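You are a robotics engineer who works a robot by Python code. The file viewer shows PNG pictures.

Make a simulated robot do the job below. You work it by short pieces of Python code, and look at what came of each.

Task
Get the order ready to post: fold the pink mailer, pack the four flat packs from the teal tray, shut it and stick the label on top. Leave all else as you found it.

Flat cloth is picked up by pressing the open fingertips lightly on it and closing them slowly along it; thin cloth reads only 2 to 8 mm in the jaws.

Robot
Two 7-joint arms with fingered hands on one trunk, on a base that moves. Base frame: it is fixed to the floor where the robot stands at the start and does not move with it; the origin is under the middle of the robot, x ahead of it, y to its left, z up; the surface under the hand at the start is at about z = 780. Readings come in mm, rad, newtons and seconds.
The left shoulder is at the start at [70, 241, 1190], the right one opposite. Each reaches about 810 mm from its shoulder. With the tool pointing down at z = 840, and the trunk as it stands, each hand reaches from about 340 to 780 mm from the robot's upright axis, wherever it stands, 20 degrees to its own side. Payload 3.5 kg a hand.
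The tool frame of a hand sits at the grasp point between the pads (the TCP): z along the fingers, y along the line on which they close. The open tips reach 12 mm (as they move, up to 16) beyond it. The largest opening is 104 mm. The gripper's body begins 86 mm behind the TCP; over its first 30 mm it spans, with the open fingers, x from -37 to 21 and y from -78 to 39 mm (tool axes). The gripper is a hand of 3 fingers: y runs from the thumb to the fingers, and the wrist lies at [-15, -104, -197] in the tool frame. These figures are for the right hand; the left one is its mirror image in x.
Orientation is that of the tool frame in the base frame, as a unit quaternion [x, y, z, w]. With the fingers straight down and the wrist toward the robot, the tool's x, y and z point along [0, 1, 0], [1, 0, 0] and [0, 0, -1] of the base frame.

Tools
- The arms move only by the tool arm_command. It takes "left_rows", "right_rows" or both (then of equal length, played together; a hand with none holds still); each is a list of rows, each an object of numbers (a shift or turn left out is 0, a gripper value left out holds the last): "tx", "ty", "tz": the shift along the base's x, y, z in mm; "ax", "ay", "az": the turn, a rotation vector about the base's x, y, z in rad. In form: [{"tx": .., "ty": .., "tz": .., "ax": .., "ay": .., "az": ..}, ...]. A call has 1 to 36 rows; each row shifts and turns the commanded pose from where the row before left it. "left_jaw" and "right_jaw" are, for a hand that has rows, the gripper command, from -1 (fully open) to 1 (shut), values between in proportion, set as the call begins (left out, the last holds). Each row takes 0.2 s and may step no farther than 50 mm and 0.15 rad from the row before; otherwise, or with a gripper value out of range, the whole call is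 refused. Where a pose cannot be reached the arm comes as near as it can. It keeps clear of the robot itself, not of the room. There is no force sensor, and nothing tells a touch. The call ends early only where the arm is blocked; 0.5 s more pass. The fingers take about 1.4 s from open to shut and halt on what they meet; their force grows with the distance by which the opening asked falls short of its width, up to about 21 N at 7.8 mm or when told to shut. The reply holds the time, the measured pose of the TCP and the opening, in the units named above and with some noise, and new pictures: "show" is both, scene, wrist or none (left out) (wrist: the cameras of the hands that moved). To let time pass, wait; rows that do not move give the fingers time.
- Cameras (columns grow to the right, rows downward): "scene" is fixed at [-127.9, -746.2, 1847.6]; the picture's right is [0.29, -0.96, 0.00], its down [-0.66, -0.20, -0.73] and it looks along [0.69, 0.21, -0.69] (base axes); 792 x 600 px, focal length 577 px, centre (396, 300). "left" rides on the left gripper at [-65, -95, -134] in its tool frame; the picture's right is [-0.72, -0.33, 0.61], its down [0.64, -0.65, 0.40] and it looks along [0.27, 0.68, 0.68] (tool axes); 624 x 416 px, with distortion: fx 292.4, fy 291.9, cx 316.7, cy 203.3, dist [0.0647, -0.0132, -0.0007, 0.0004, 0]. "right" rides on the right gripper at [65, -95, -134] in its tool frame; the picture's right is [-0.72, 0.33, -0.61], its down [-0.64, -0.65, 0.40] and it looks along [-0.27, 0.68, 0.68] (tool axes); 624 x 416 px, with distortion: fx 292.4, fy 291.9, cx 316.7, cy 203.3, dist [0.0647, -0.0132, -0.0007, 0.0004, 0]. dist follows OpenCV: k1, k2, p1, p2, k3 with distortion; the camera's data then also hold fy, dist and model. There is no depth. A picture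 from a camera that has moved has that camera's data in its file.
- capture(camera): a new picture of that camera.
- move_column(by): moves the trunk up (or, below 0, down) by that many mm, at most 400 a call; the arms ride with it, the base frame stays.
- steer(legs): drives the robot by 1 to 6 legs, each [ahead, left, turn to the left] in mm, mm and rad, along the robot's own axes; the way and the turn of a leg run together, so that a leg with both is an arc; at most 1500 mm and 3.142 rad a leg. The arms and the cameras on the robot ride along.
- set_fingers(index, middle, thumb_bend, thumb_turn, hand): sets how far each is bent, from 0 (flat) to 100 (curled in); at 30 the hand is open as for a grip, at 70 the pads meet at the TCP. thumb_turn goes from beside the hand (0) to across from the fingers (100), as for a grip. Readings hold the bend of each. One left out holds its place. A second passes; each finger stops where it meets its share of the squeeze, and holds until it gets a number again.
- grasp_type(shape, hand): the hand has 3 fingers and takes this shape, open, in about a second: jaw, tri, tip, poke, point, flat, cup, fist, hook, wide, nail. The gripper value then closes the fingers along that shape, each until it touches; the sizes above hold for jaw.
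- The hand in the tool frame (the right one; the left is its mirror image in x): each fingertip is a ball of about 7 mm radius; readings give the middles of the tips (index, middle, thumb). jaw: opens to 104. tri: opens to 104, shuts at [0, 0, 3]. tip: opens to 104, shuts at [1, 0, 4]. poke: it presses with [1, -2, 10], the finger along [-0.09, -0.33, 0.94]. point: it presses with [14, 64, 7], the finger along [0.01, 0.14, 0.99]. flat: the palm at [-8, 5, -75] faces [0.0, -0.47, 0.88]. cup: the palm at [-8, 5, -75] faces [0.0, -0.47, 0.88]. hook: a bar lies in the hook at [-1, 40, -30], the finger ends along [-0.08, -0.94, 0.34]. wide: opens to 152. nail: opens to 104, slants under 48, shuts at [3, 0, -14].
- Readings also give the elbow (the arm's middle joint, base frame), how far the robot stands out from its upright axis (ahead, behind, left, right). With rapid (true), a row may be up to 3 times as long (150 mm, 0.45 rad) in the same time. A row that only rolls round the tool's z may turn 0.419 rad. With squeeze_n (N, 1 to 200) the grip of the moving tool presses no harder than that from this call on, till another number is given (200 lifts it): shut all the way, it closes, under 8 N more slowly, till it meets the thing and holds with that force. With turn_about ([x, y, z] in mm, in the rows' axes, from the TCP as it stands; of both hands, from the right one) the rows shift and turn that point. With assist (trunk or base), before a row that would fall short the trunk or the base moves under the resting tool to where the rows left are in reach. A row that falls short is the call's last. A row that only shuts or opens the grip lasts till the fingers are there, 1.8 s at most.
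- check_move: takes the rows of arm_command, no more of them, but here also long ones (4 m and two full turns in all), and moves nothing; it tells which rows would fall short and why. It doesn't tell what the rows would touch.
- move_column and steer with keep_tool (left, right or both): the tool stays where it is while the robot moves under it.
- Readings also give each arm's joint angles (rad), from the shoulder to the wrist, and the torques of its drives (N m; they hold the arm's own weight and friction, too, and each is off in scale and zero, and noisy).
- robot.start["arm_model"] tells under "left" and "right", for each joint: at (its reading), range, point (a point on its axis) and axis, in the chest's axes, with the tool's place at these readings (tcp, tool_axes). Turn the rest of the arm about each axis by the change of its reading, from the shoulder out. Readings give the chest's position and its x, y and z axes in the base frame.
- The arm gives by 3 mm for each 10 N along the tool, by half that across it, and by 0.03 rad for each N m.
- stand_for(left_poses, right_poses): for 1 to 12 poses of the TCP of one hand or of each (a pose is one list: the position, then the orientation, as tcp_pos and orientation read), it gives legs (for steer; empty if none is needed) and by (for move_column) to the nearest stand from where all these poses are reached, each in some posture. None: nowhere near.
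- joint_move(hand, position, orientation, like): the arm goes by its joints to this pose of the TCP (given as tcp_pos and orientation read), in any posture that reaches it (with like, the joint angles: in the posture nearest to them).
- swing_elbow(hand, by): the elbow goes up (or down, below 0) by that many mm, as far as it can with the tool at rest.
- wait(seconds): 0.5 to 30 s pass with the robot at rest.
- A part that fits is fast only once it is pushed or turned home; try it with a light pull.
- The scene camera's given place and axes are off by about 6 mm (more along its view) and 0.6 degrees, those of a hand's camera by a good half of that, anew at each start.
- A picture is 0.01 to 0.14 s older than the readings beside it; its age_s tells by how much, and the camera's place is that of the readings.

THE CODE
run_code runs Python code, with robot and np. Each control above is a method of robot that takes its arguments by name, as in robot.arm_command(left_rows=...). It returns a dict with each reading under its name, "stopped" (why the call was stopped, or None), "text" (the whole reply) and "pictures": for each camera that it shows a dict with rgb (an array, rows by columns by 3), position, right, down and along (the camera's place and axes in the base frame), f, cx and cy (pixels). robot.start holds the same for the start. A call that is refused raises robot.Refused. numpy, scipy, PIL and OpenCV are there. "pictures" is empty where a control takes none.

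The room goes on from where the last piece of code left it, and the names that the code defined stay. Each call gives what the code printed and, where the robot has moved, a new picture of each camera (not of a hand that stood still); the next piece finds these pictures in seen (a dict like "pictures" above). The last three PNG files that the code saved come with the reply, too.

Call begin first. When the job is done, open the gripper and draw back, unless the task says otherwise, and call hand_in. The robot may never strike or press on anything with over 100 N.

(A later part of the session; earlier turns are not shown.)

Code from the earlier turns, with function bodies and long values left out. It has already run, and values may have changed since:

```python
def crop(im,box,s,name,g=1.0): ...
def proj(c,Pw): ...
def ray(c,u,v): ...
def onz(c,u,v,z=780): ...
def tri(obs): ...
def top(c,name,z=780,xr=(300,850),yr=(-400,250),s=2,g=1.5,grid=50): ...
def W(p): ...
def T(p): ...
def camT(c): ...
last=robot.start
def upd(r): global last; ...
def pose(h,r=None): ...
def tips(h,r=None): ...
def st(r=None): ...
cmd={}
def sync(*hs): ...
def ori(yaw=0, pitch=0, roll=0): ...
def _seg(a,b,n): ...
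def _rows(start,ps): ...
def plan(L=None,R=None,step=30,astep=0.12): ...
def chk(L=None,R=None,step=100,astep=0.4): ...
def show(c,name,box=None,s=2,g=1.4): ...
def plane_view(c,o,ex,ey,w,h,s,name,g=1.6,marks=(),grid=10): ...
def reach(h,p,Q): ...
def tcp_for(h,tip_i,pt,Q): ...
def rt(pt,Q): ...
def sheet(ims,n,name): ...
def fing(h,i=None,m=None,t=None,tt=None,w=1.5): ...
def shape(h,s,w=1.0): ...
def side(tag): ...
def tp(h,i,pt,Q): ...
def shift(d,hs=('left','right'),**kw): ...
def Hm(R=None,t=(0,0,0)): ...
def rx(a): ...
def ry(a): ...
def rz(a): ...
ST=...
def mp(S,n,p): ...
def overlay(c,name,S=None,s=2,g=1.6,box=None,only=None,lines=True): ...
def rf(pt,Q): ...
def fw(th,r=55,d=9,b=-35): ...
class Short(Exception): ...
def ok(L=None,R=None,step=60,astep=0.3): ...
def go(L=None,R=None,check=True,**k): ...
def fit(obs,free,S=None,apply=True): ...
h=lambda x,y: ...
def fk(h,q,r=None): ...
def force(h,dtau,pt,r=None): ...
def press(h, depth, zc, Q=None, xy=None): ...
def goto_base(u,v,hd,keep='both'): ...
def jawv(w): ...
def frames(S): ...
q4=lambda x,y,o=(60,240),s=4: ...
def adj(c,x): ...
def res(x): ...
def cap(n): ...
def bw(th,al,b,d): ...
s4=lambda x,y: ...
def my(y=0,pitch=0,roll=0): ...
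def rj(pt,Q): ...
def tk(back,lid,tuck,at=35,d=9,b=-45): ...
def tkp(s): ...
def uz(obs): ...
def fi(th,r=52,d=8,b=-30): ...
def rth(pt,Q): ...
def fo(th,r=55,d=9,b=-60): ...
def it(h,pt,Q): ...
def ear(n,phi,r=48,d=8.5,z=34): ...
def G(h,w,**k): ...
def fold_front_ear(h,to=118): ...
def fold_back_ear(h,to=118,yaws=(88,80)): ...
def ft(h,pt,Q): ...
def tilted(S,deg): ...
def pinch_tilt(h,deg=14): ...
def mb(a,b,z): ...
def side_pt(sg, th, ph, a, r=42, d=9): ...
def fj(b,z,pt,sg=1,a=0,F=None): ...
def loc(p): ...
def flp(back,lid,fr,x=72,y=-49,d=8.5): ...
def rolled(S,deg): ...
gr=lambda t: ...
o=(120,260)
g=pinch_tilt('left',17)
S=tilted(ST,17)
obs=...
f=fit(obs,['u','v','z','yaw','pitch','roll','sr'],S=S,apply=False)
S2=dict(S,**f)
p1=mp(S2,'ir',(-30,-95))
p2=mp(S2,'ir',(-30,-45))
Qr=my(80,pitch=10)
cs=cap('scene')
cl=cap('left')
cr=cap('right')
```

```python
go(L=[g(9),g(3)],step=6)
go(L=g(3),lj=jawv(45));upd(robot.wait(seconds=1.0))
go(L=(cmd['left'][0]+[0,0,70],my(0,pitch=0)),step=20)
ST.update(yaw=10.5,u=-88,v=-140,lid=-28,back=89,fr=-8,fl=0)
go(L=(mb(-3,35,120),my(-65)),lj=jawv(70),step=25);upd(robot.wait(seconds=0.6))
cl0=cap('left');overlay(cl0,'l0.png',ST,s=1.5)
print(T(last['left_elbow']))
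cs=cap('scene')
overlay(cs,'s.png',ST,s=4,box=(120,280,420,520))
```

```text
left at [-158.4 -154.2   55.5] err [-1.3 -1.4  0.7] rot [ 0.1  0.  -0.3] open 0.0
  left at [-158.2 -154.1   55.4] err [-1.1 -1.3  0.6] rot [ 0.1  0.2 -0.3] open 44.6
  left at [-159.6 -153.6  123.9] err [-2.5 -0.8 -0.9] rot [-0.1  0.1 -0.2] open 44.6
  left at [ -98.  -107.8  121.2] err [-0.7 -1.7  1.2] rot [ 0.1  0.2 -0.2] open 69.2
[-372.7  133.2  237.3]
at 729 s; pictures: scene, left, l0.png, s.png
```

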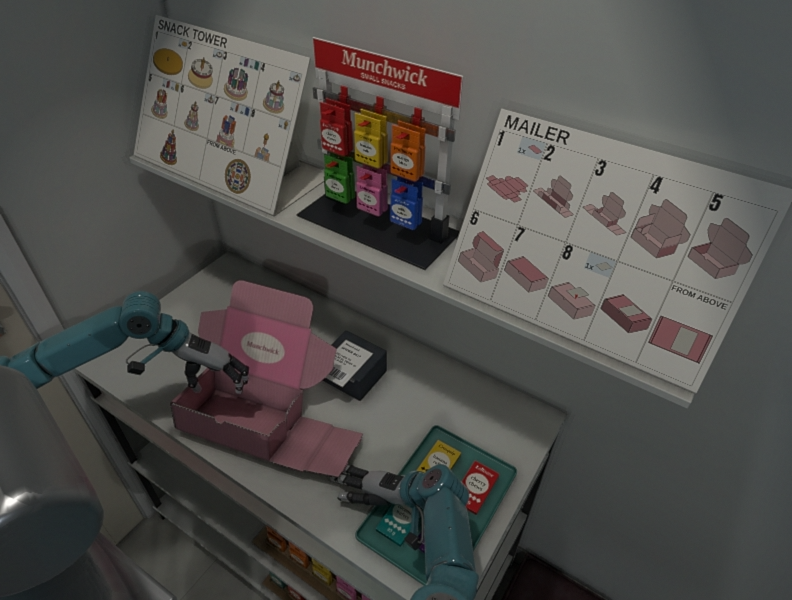

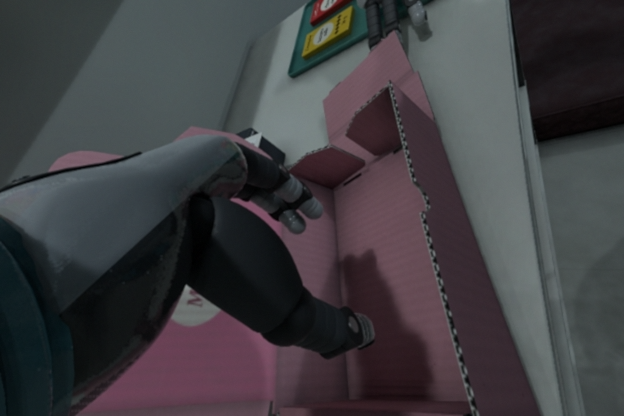

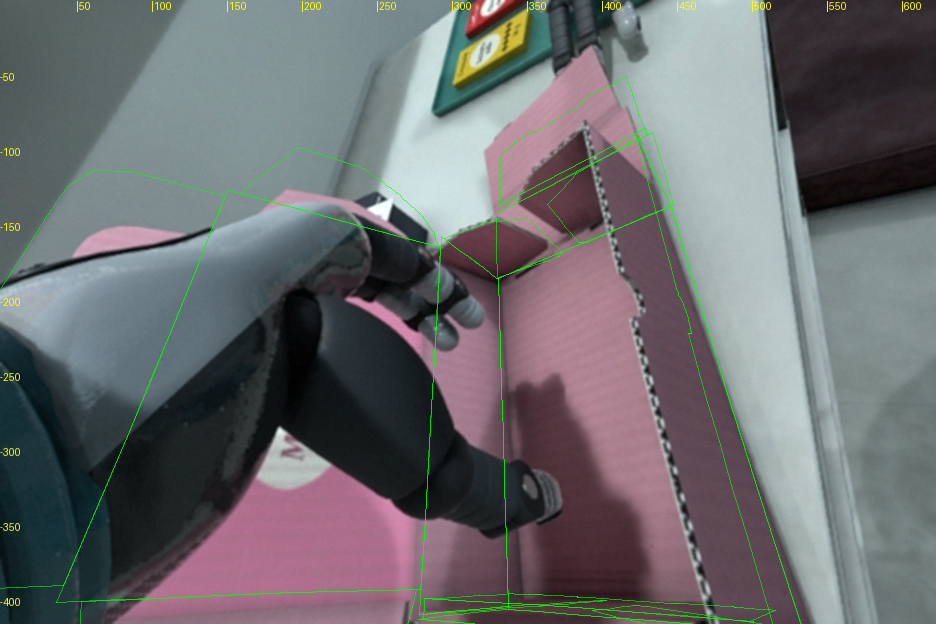

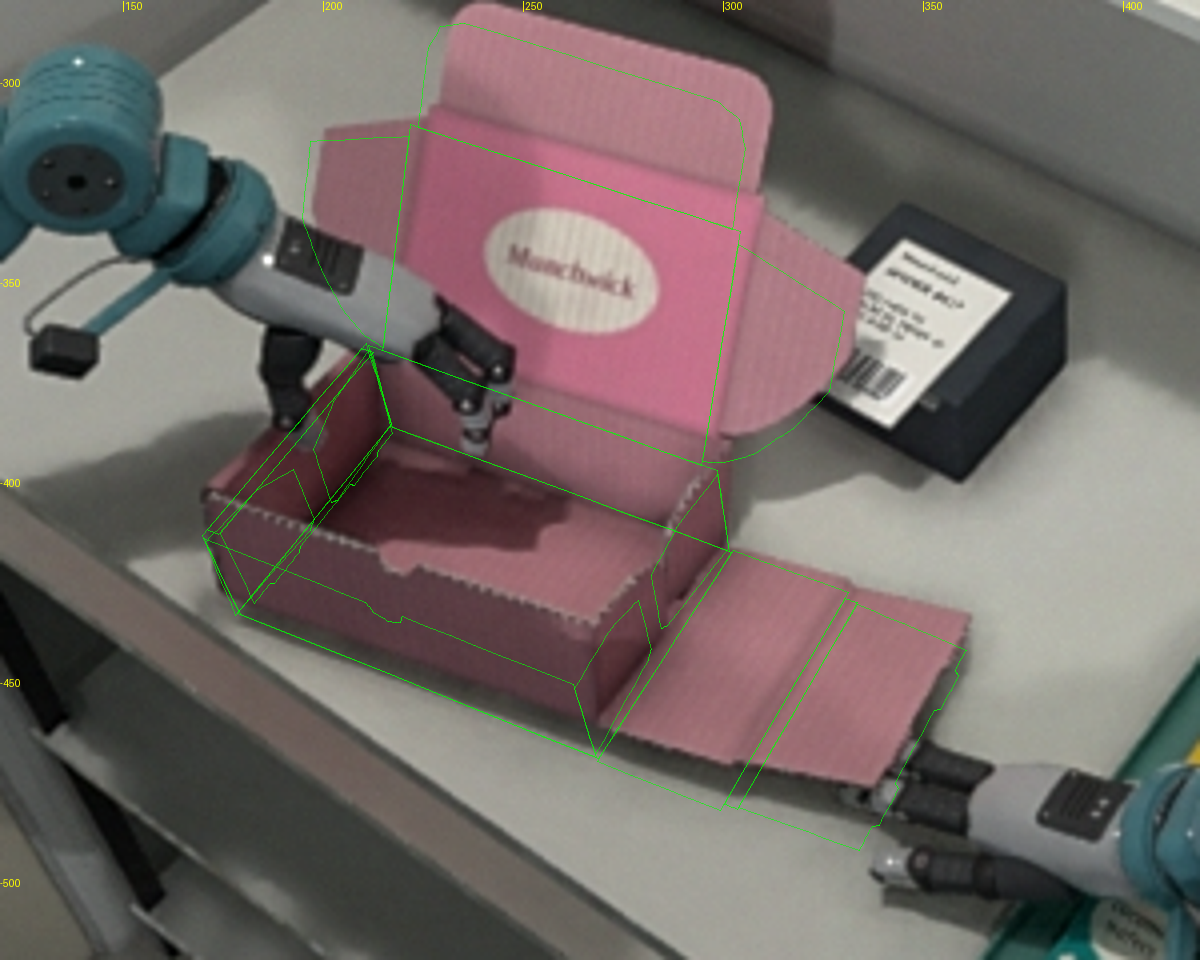

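```python
go(L=(mb(-3,35,45),None),step=20)
press('left',7,13)
cs=cap('scene'); cl=cap('left'); cr=cap('right')
S=dict(ST,sr=8,pr=8,ir=8)
overlay(cs,'s.png',S,s=4,box=(120,280,420,520))
overlay(cl,'l.png',S,s=2)
```

```text
left at [ -96.1 -106.2   44.7] err [ 1.3 -0.1 -0.3] rot [ 0.2  0.2 -0.1] open 69.2
 press left [ -97.9 -108.1   14. ] give [ 0.1 -1.9  8. ] F [  2.7  -2.1 -19.4] [43.0, 44.0, 43.0, 99.0]
at 733 s; pictures: scene, left, s.png, l.png
```

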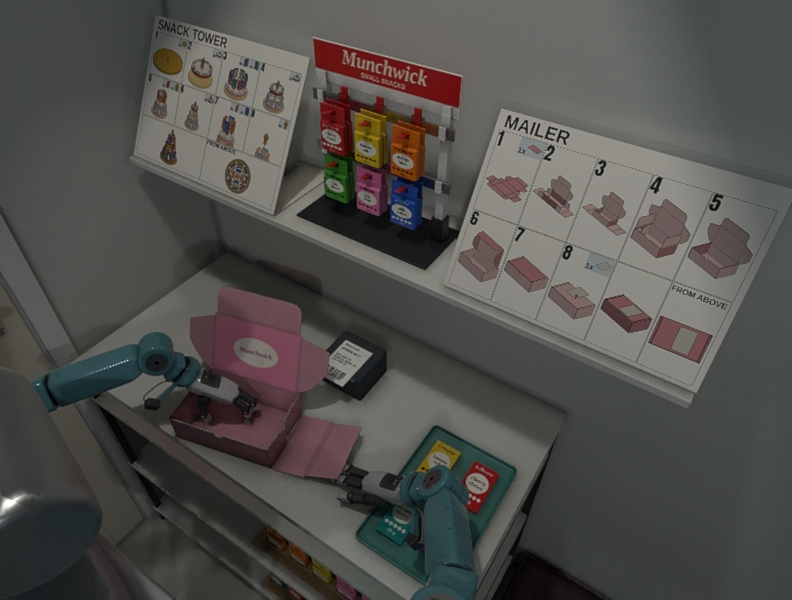

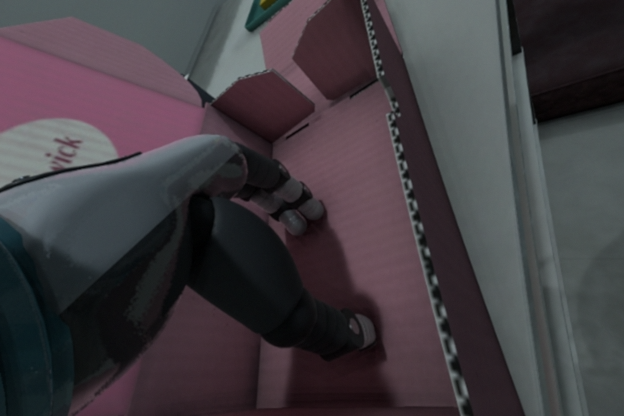

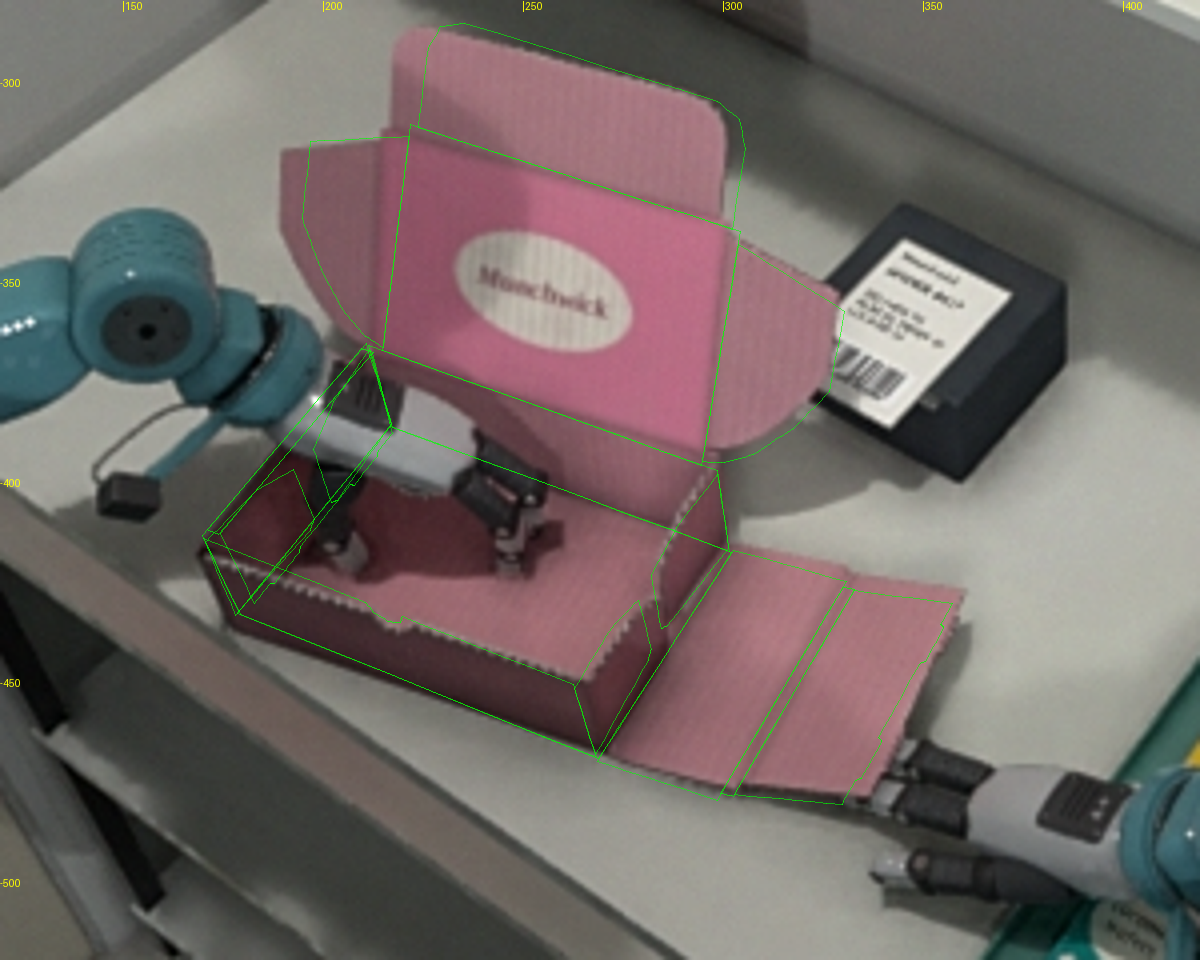

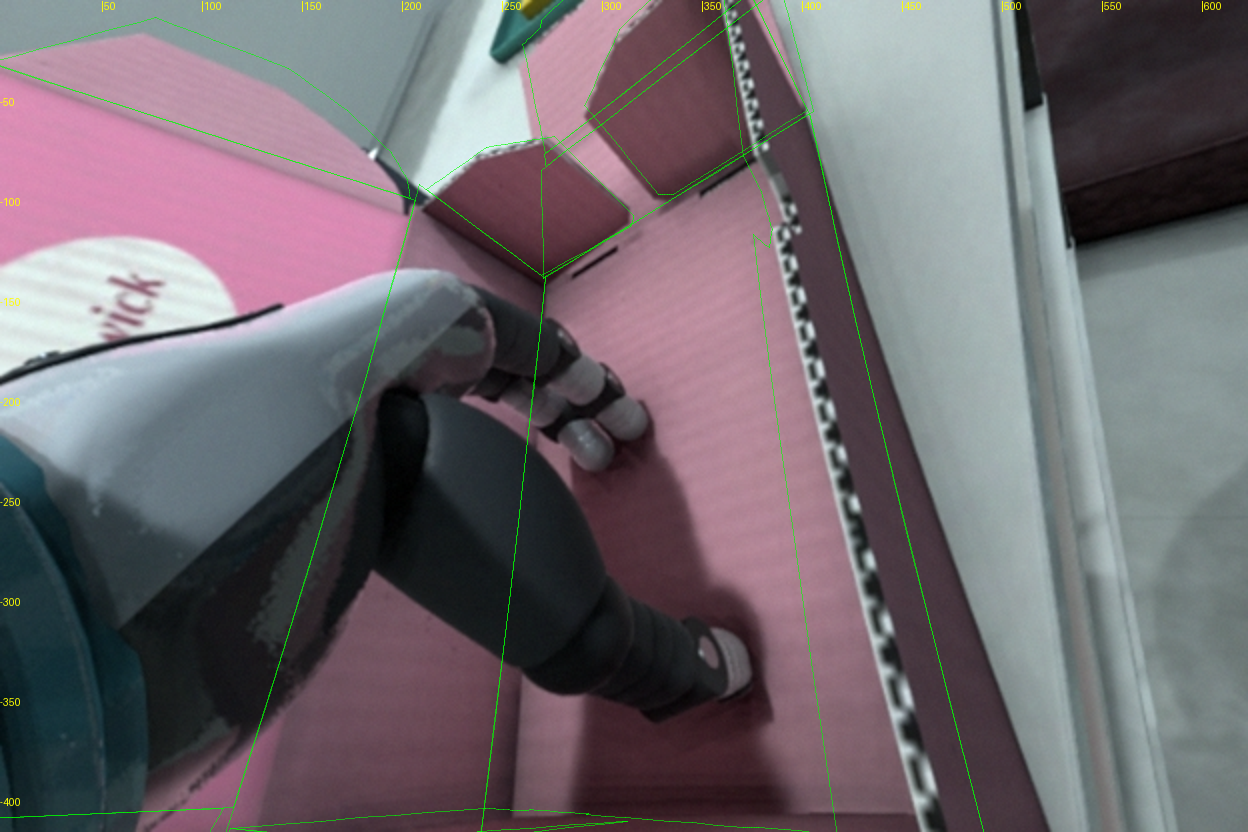

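```python
o=(120,280)
obs=[(cs,'front',(-71.5,111.5),q4(203,553,o,4)),(cs,'front',(-71.5,-111.5),q4(588,680,o,4)),(cs,'base',(-70,113),q4(226,627,o,4)),(cs,'base',(-70,-113),q4(605,752,o,4)),(cs,'ir',(63,-69),q4(967,591,o,4)),(cs,'ir',(-63,-69),q4(868,797,o,4)),(cs,'sr',(71,-72),q4(848,568,o,4)),(cs,'lid',(137,102),q4(382,130,o,4)),(cs,'lid',(137,-102),q4(730,218,o,4)),(cs,'fl',(107,62),q4(281,150,o,4)),(cs,'fr',(107,-62),q4(840,293,o,4)),
(cl,'base',(68,-111.5,1.5),h(546,280)),(cl,'front',(-71.5,11),h(782,231)),(cl,'front',(-71.5,-11),h(760,150)),(cl,'ir',(63,-69),h(516,52)),(cl,'fr',(107,-62),h(143,34))]
fit(obs,['u','v','yaw','front','lid','fr','sr','ir'])
print([loc(t) for t in tips('right')])
y0=9.5+80-ST['yaw']
wp=[]
for th,ph,a,y,pt in [(15,22,-32,y0,10),(25,24,-30,y0,10),(35,24,-25,78,10),(45,24,-17,80,9),(55,24,-8,82,8),(65,24,0,84,6),(75,24,6,86,5)]:
    w=ft('right',side_pt(-1,th,ph,a),my(y,pitch=pt));wp.append(w);print(th,side_pt(-1,th,ph,a),reach('right',*w))
go(R=wp,step=15)
cs=cap('scene'); cl=cap('left'); cr=cap('right')
S=dict(ST,sr=75,pr=14,ir=10)
overlay(cs,'s.png',S,s=4,box=(120,280,420,520))
overlay(cl,'l.png',S,s=2)
overlay(cr,'r.png',S,s=2)
```

```text
{'u': -90.6, 'v': -137.7, 'yaw': 12.3, 'front': 86.7, 'lid': -24.9, 'fr': -14.0, 'sr': 12.3, 'ir': 6.4} res [-2.3 -0.9 -3.9  1.2  0.9 -1.2 -1.5  1.2 -3.1  0.8 -3.9 -0.1 -2.2 -0.2  1.  -0.7 -1.6  2.3  1.2 -0.1 -1.6  2.1 -1.6  2.3 -3.4 -3.1 -0.1 -1.2 -0.   0.8 -0.3
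  0.3]
[array([ -50.6, -244.6,   12.8]), array([ -26.1, -240.4,    9.6]), array([ -88. , -281.2,   27.5])]
15 [ -73.3 -367.4   41.8] (501, array([ -70.8, -604.6,  179.4]))
25 [ -73.4 -357.5   62.5] (493, array([ -71. , -594.7,  200.1]))
35 [ -71.1 -344.5   79.9] (492, array([ -65.4, -581.7,  217.5]))
45 [ -66.5 -328.1   94.9] (498, array([ -52.6, -562.5,  236.6]))
55 [ -61.4 -309.2  107. ] (508, array([ -39.5, -540.5,  252.8]))
65 [ -57.7 -288.7  116. ] (518, array([ -28.3, -513.8,  269.8]))
75 [ -56.2 -267.4  121.4] (528, array([ -19.4, -488.7,  279.2]))
  right at [ -52.2 -370.9   92. ] err [-0.6  0.4 -0. ] rot [ 0.   0.2 -0.1] open 0.0
at 737 s; pictures: scene, right, s.png, l.png, r.png
```

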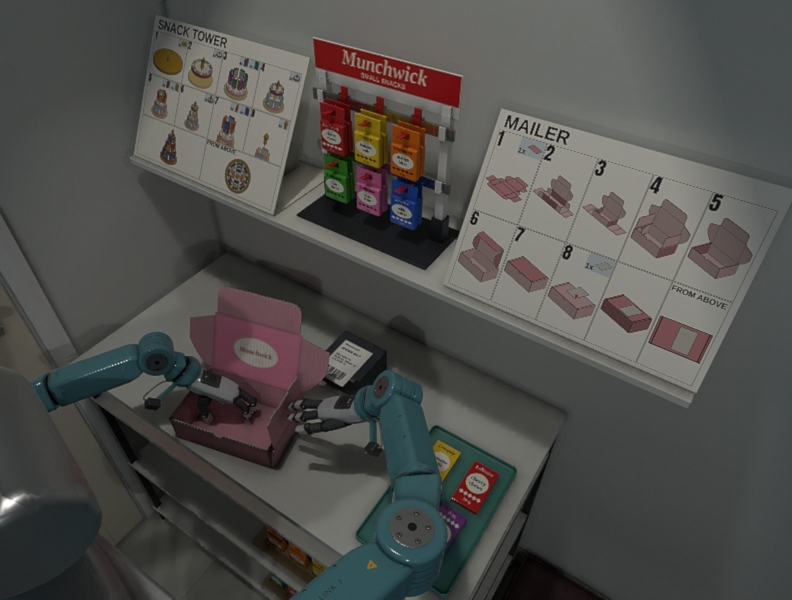

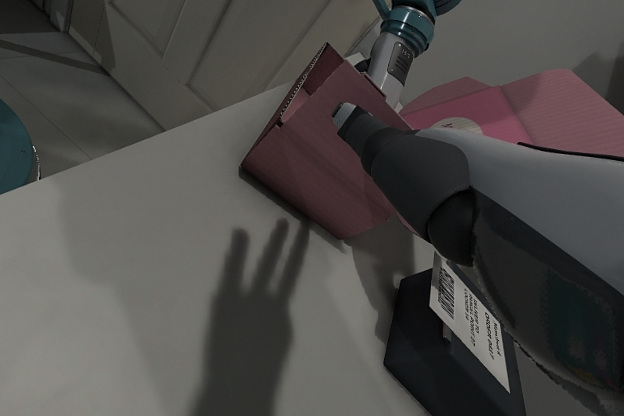

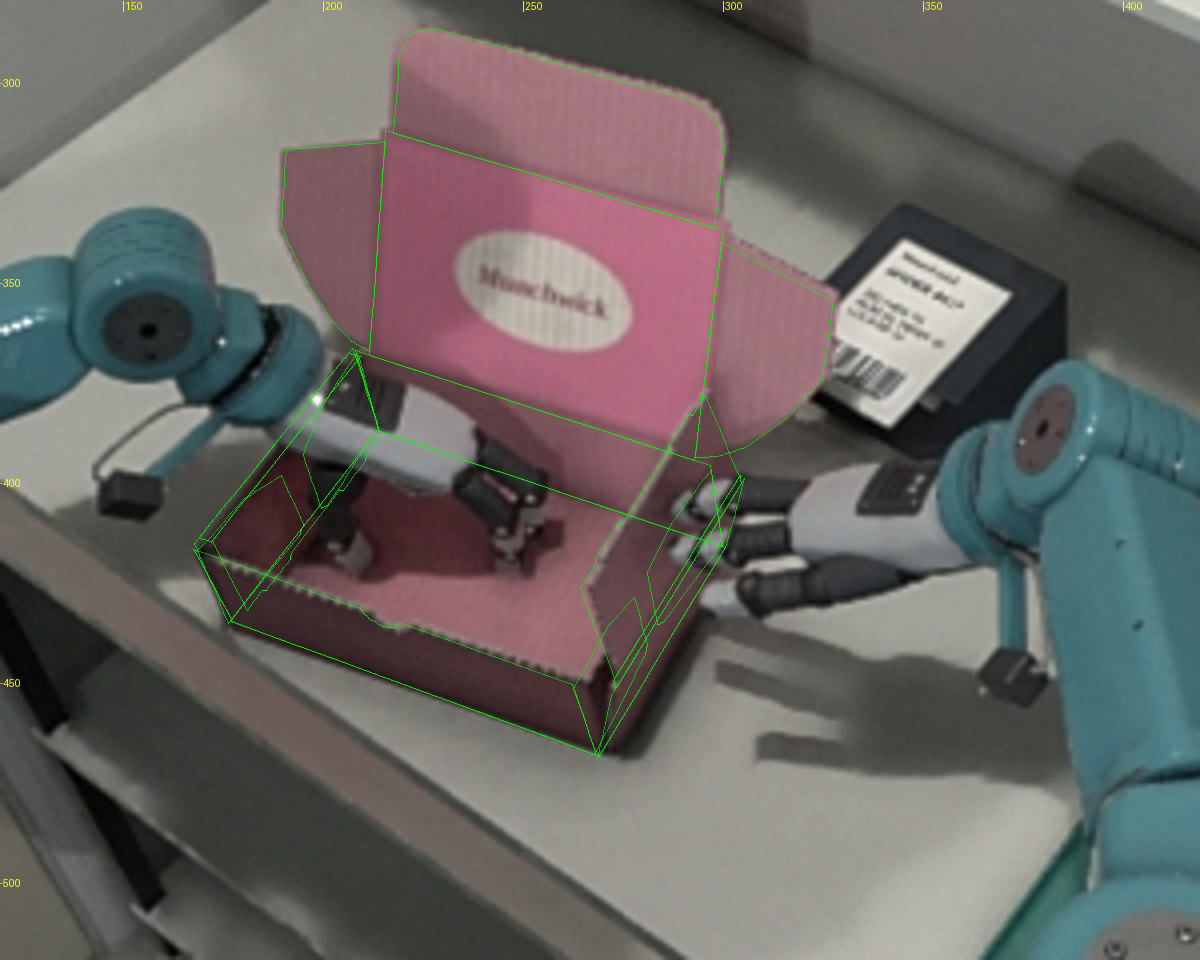

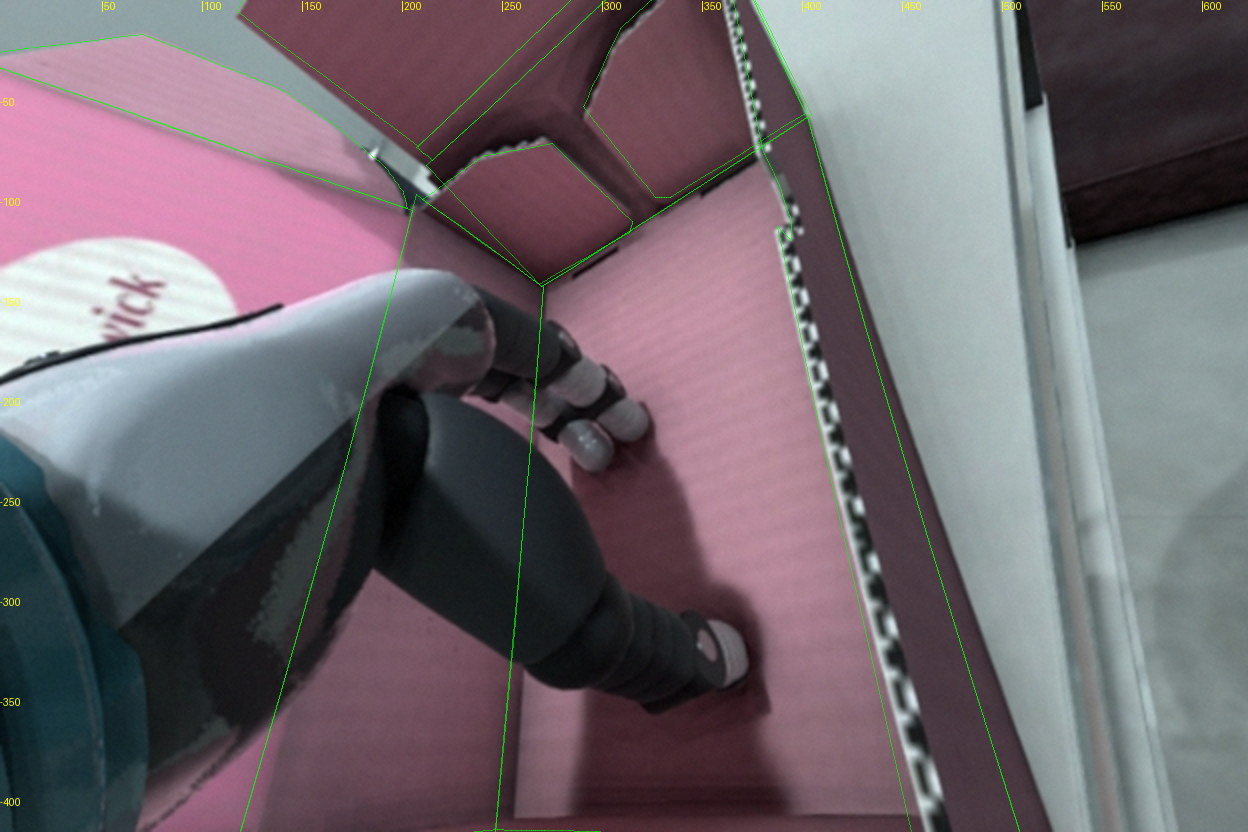

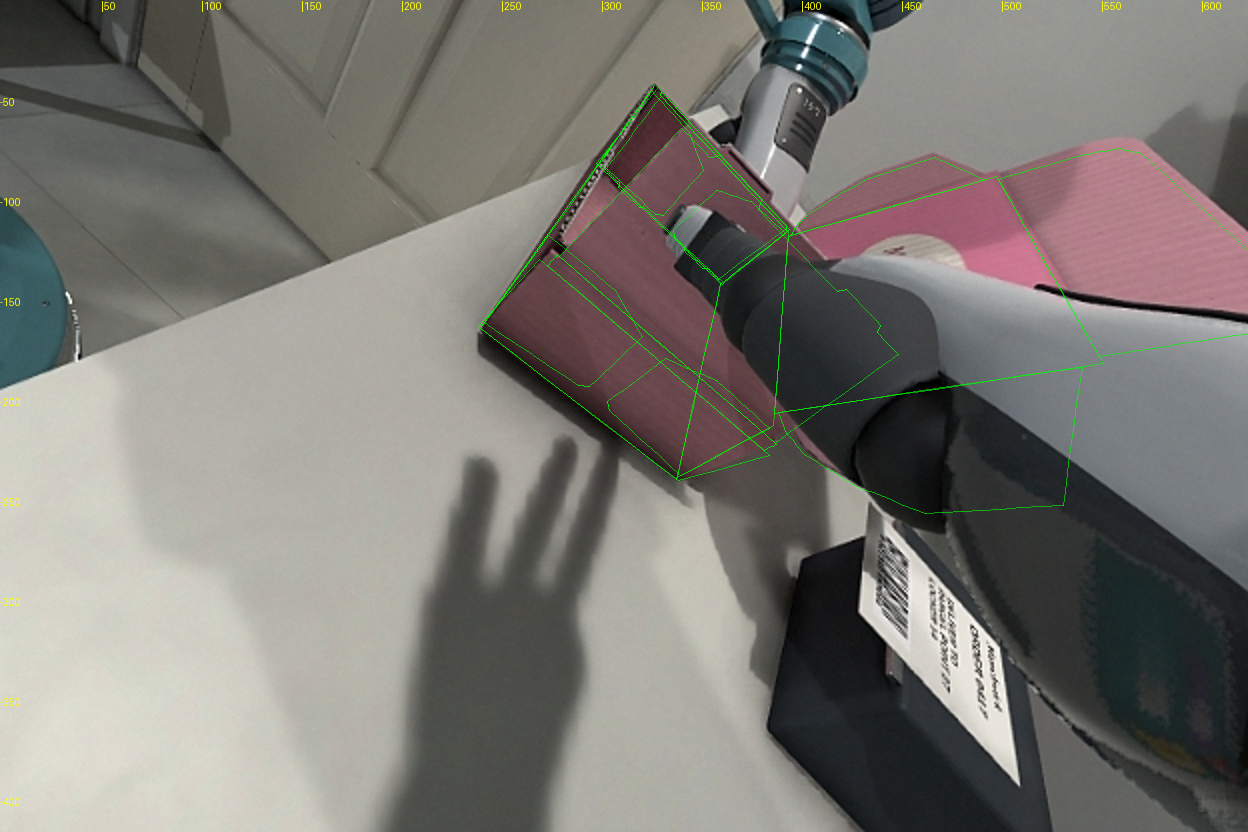

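```python
wp=[]
for th,ph,a,y,pt in [(84,24,7,84,4),(90,28,8,82,2),(91,42,9,80,0),(91,56,10,78,-2),(91,70,10,78,-4),(91,85,10,78,-8)]:
    w=ft('right',side_pt(-1,th,ph,a),my(y,pitch=pt));wp.append(w);print(th,side_pt(-1,th,ph,a),reach('right',*w))
go(R=wp,step=10)
c0=cap('left');overlay(c0,'l0.png',dict(ST,sr=91,pr=50,ir=35),s=1.5)
wp=[]
for th,ph,a,y,pt in [(91,100,10,78,-13),(90,115,10,78,-18),(90,128,10,78,-24)]:
    w=ft('right',side_pt(-1,th,ph,a,r=43),my(y,pitch=pt));wp.append(w);print(th,side_pt(-1,th,ph,a),reach('right',*w))
go(R=wp,step=8)
upd(robot.wait(seconds=4))
cs=cap('scene'); cl=cap('left'); cr=cap('right')
S=dict(ST,sr=90,pr=75,ir=53)
overlay(cs,'s.png',S,s=4,box=(120,280,420,520))
overlay(cl,'l.png',S,s=1.5,lines=False)
```

```text
84 [ -59.3 -248.6  123.3] (520, array([ -30.5, -468.3,  284.9]))
90 [ -61.7 -232.8  122. ] (513, array([ -41. , -447.6,  291.3]))
91 [ -63.4 -220.2  117.1] (509, array([ -50.5, -429.5,  293.8]))
91 [ -64.4 -211.   110.1] (505, array([ -58.8, -414.3,  294. ]))
91 [ -66.  -203.8  101.2] (508, array([ -60.4, -400.7,  292.1]))
91 [ -67.1 -198.7   90. ] (513, array([ -61.6, -381.7,  294.2]))
  right at [ -77.4 -305.3   85.7] err [-0.4  0.9  1.1] rot [ 0.  -0.  -0.2] open 0.0
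91 [ -67.6 -196.4   77.9] (520, array([ -62.4, -360. ,  297.1]))
90 [ -67.2 -198.2   66.6] (527, array([ -62.1, -342.1,  299. ]))
90 [ -66.5 -201.1   56.4] (537, array([ -61.6, -320. ,  302.5]))
  right at [ -76.5 -304.7   81.6] err [0.2 0.5 1.3] rot [0.6 0.1 0. ] open 0.0
at 745 s; pictures: scene, right, l0.png, s.png, l.png
```

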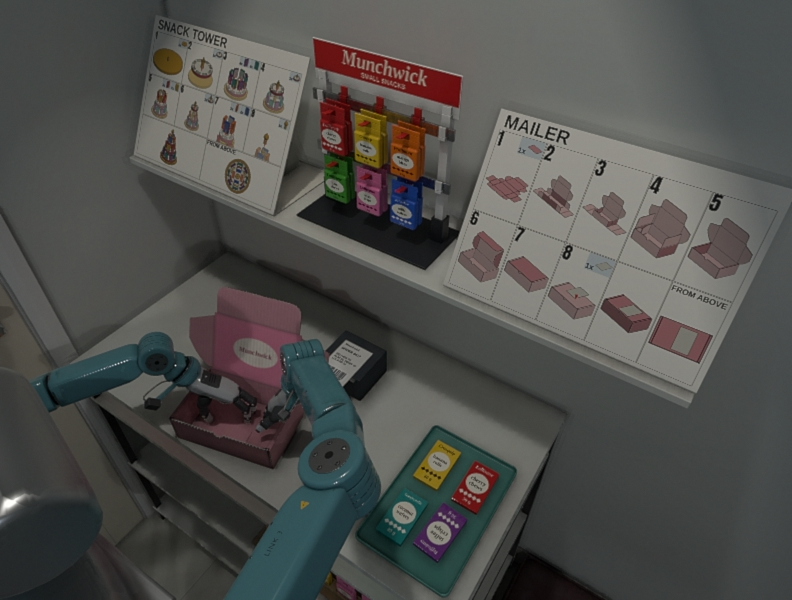

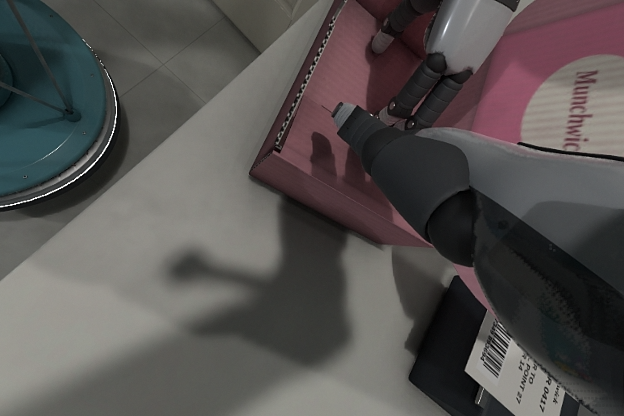

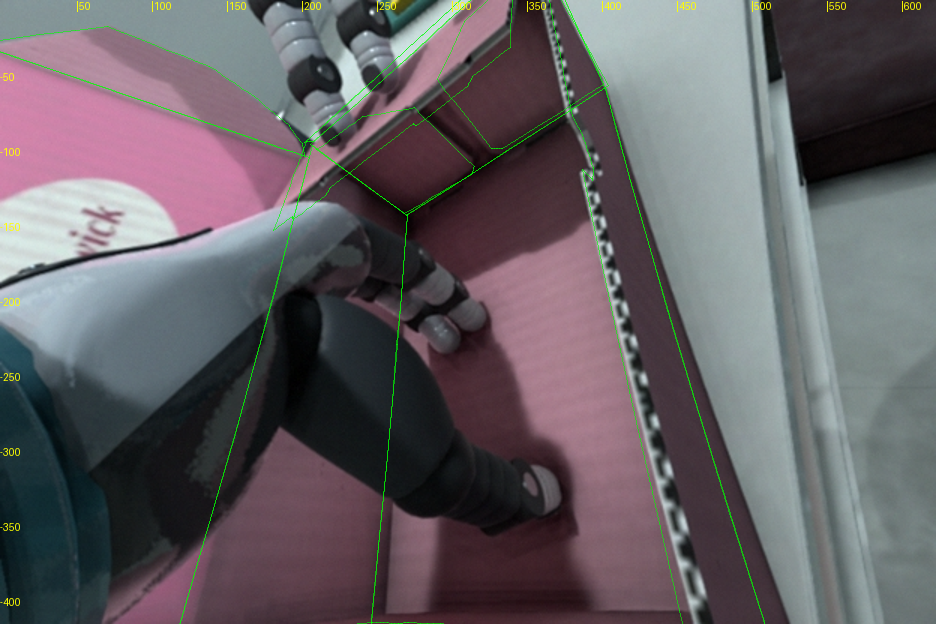

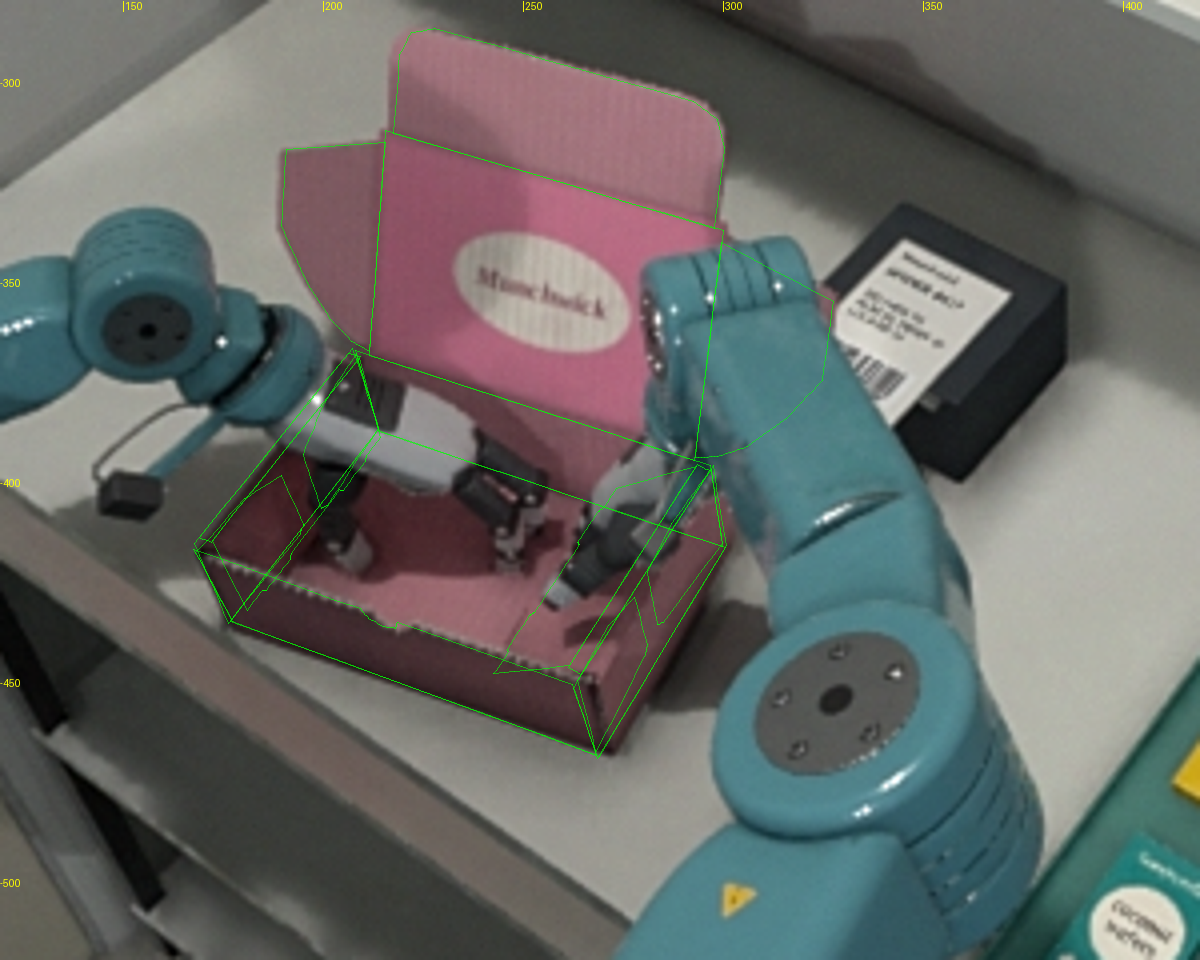

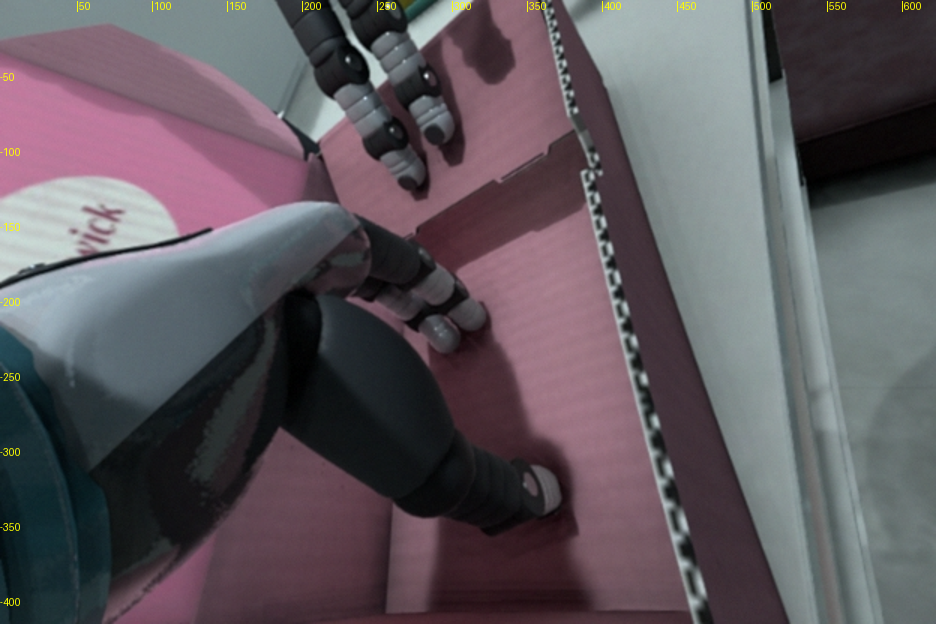

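```python
wp=[ft('right',mb(10,-72,75),my(78,pitch=-18)),ft('right',mb(10,-80,100),my(78,pitch=-10)),ft('right',mb(10,-105,130),my(78,pitch=-5)),ft('right',mb(5,-110,180),my(78,pitch=0))]
go(R=wp,step=15)
shape('right','jaw',1.0);sync('right')
go(L=(cmd['left'][0]+[0,0,25],None),step=8)
goto_base(-555,-305,0)
press('left',7,13,Q=my(-65),xy=mb(-3,35,0)[:2])
go(R=(mb(-2,-140,135),my(90,pitch=20)),rj=jawv(42));upd(robot.wait(seconds=1.0))
st()
cs=cap('scene'); cl=cap('left'); cr=cap('right')
S=dict(ST,sr=69,pr=55,ir=31)
overlay(cs,'s.png',S,s=4,box=(120,280,420,520))
overlay(cl,'l.png',S,s=1.5)
overlay(cr,'r.png',S,s=2)
```

```text
right at [ -73.  -350.4  160. ] err [-0.7 -0.6  0.3] rot [-0.1 -0.1  0.1] open 0.0
  left at [-100.  -105.2   30.6] err [-2.6  0.9  0.8] rot [ 0.  -0.1 -0. ] open 70.4
base None [-555.3 -301.4] -0.0 elbows [-360.9  169.   212.7] [-204.7 -682.7  384.4]
 press left [-100.5 -103.8   14.1] give [ 1.2 -0.6  8.1] F [  3.5  -2.7 -19.1] [43.0, 44.0, 43.0, 99.0]
  right at [ -63.  -275.2  135. ] err [-0.3 -0.3 -0. ] rot [ 0.3 -0.1 -0.3] open 42.4
t 759.7 stopped None robot [-555.2 -301.3] -15.5 chest [-492.7 -304.8  371.4]
left [-101.6 -104.    14.8] y [0.61, -0.8, 0.01] z [0.01, -0.0, -1.0] jaw open 71.0 elb [-367.6  170.2  204.9] q [0.64, 0.94, -0.74, 2.01, 1.08, -1.0, -0.16]
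   tips [[-80.5, -140.9, 10.6], [-67.9, -130.8, 10.5], [-128.4, -70.3, 10.8]] bend [43.0, 43.0, 42.0, 99.0]
right [ -63.1 -275.1  135.1] y [-0.2, 0.92, 0.35] z [-0.07, 0.34, -0.94] jaw open 42.5 elb [-193.5 -645.   300. ] q [1.5, 0.44, -1.47, 1.4, 2.22, -0.93, -1.14]
   tips [[-74.3, -249.9, 141.4], [-58.7, -246.5, 141.3], [-57.9, -299.9, 122.5]] bend [54.0, 54.0, 53.0, 100.0]
at 760 s; pictures: scene, right, left, s.png, l.png, r.png
```

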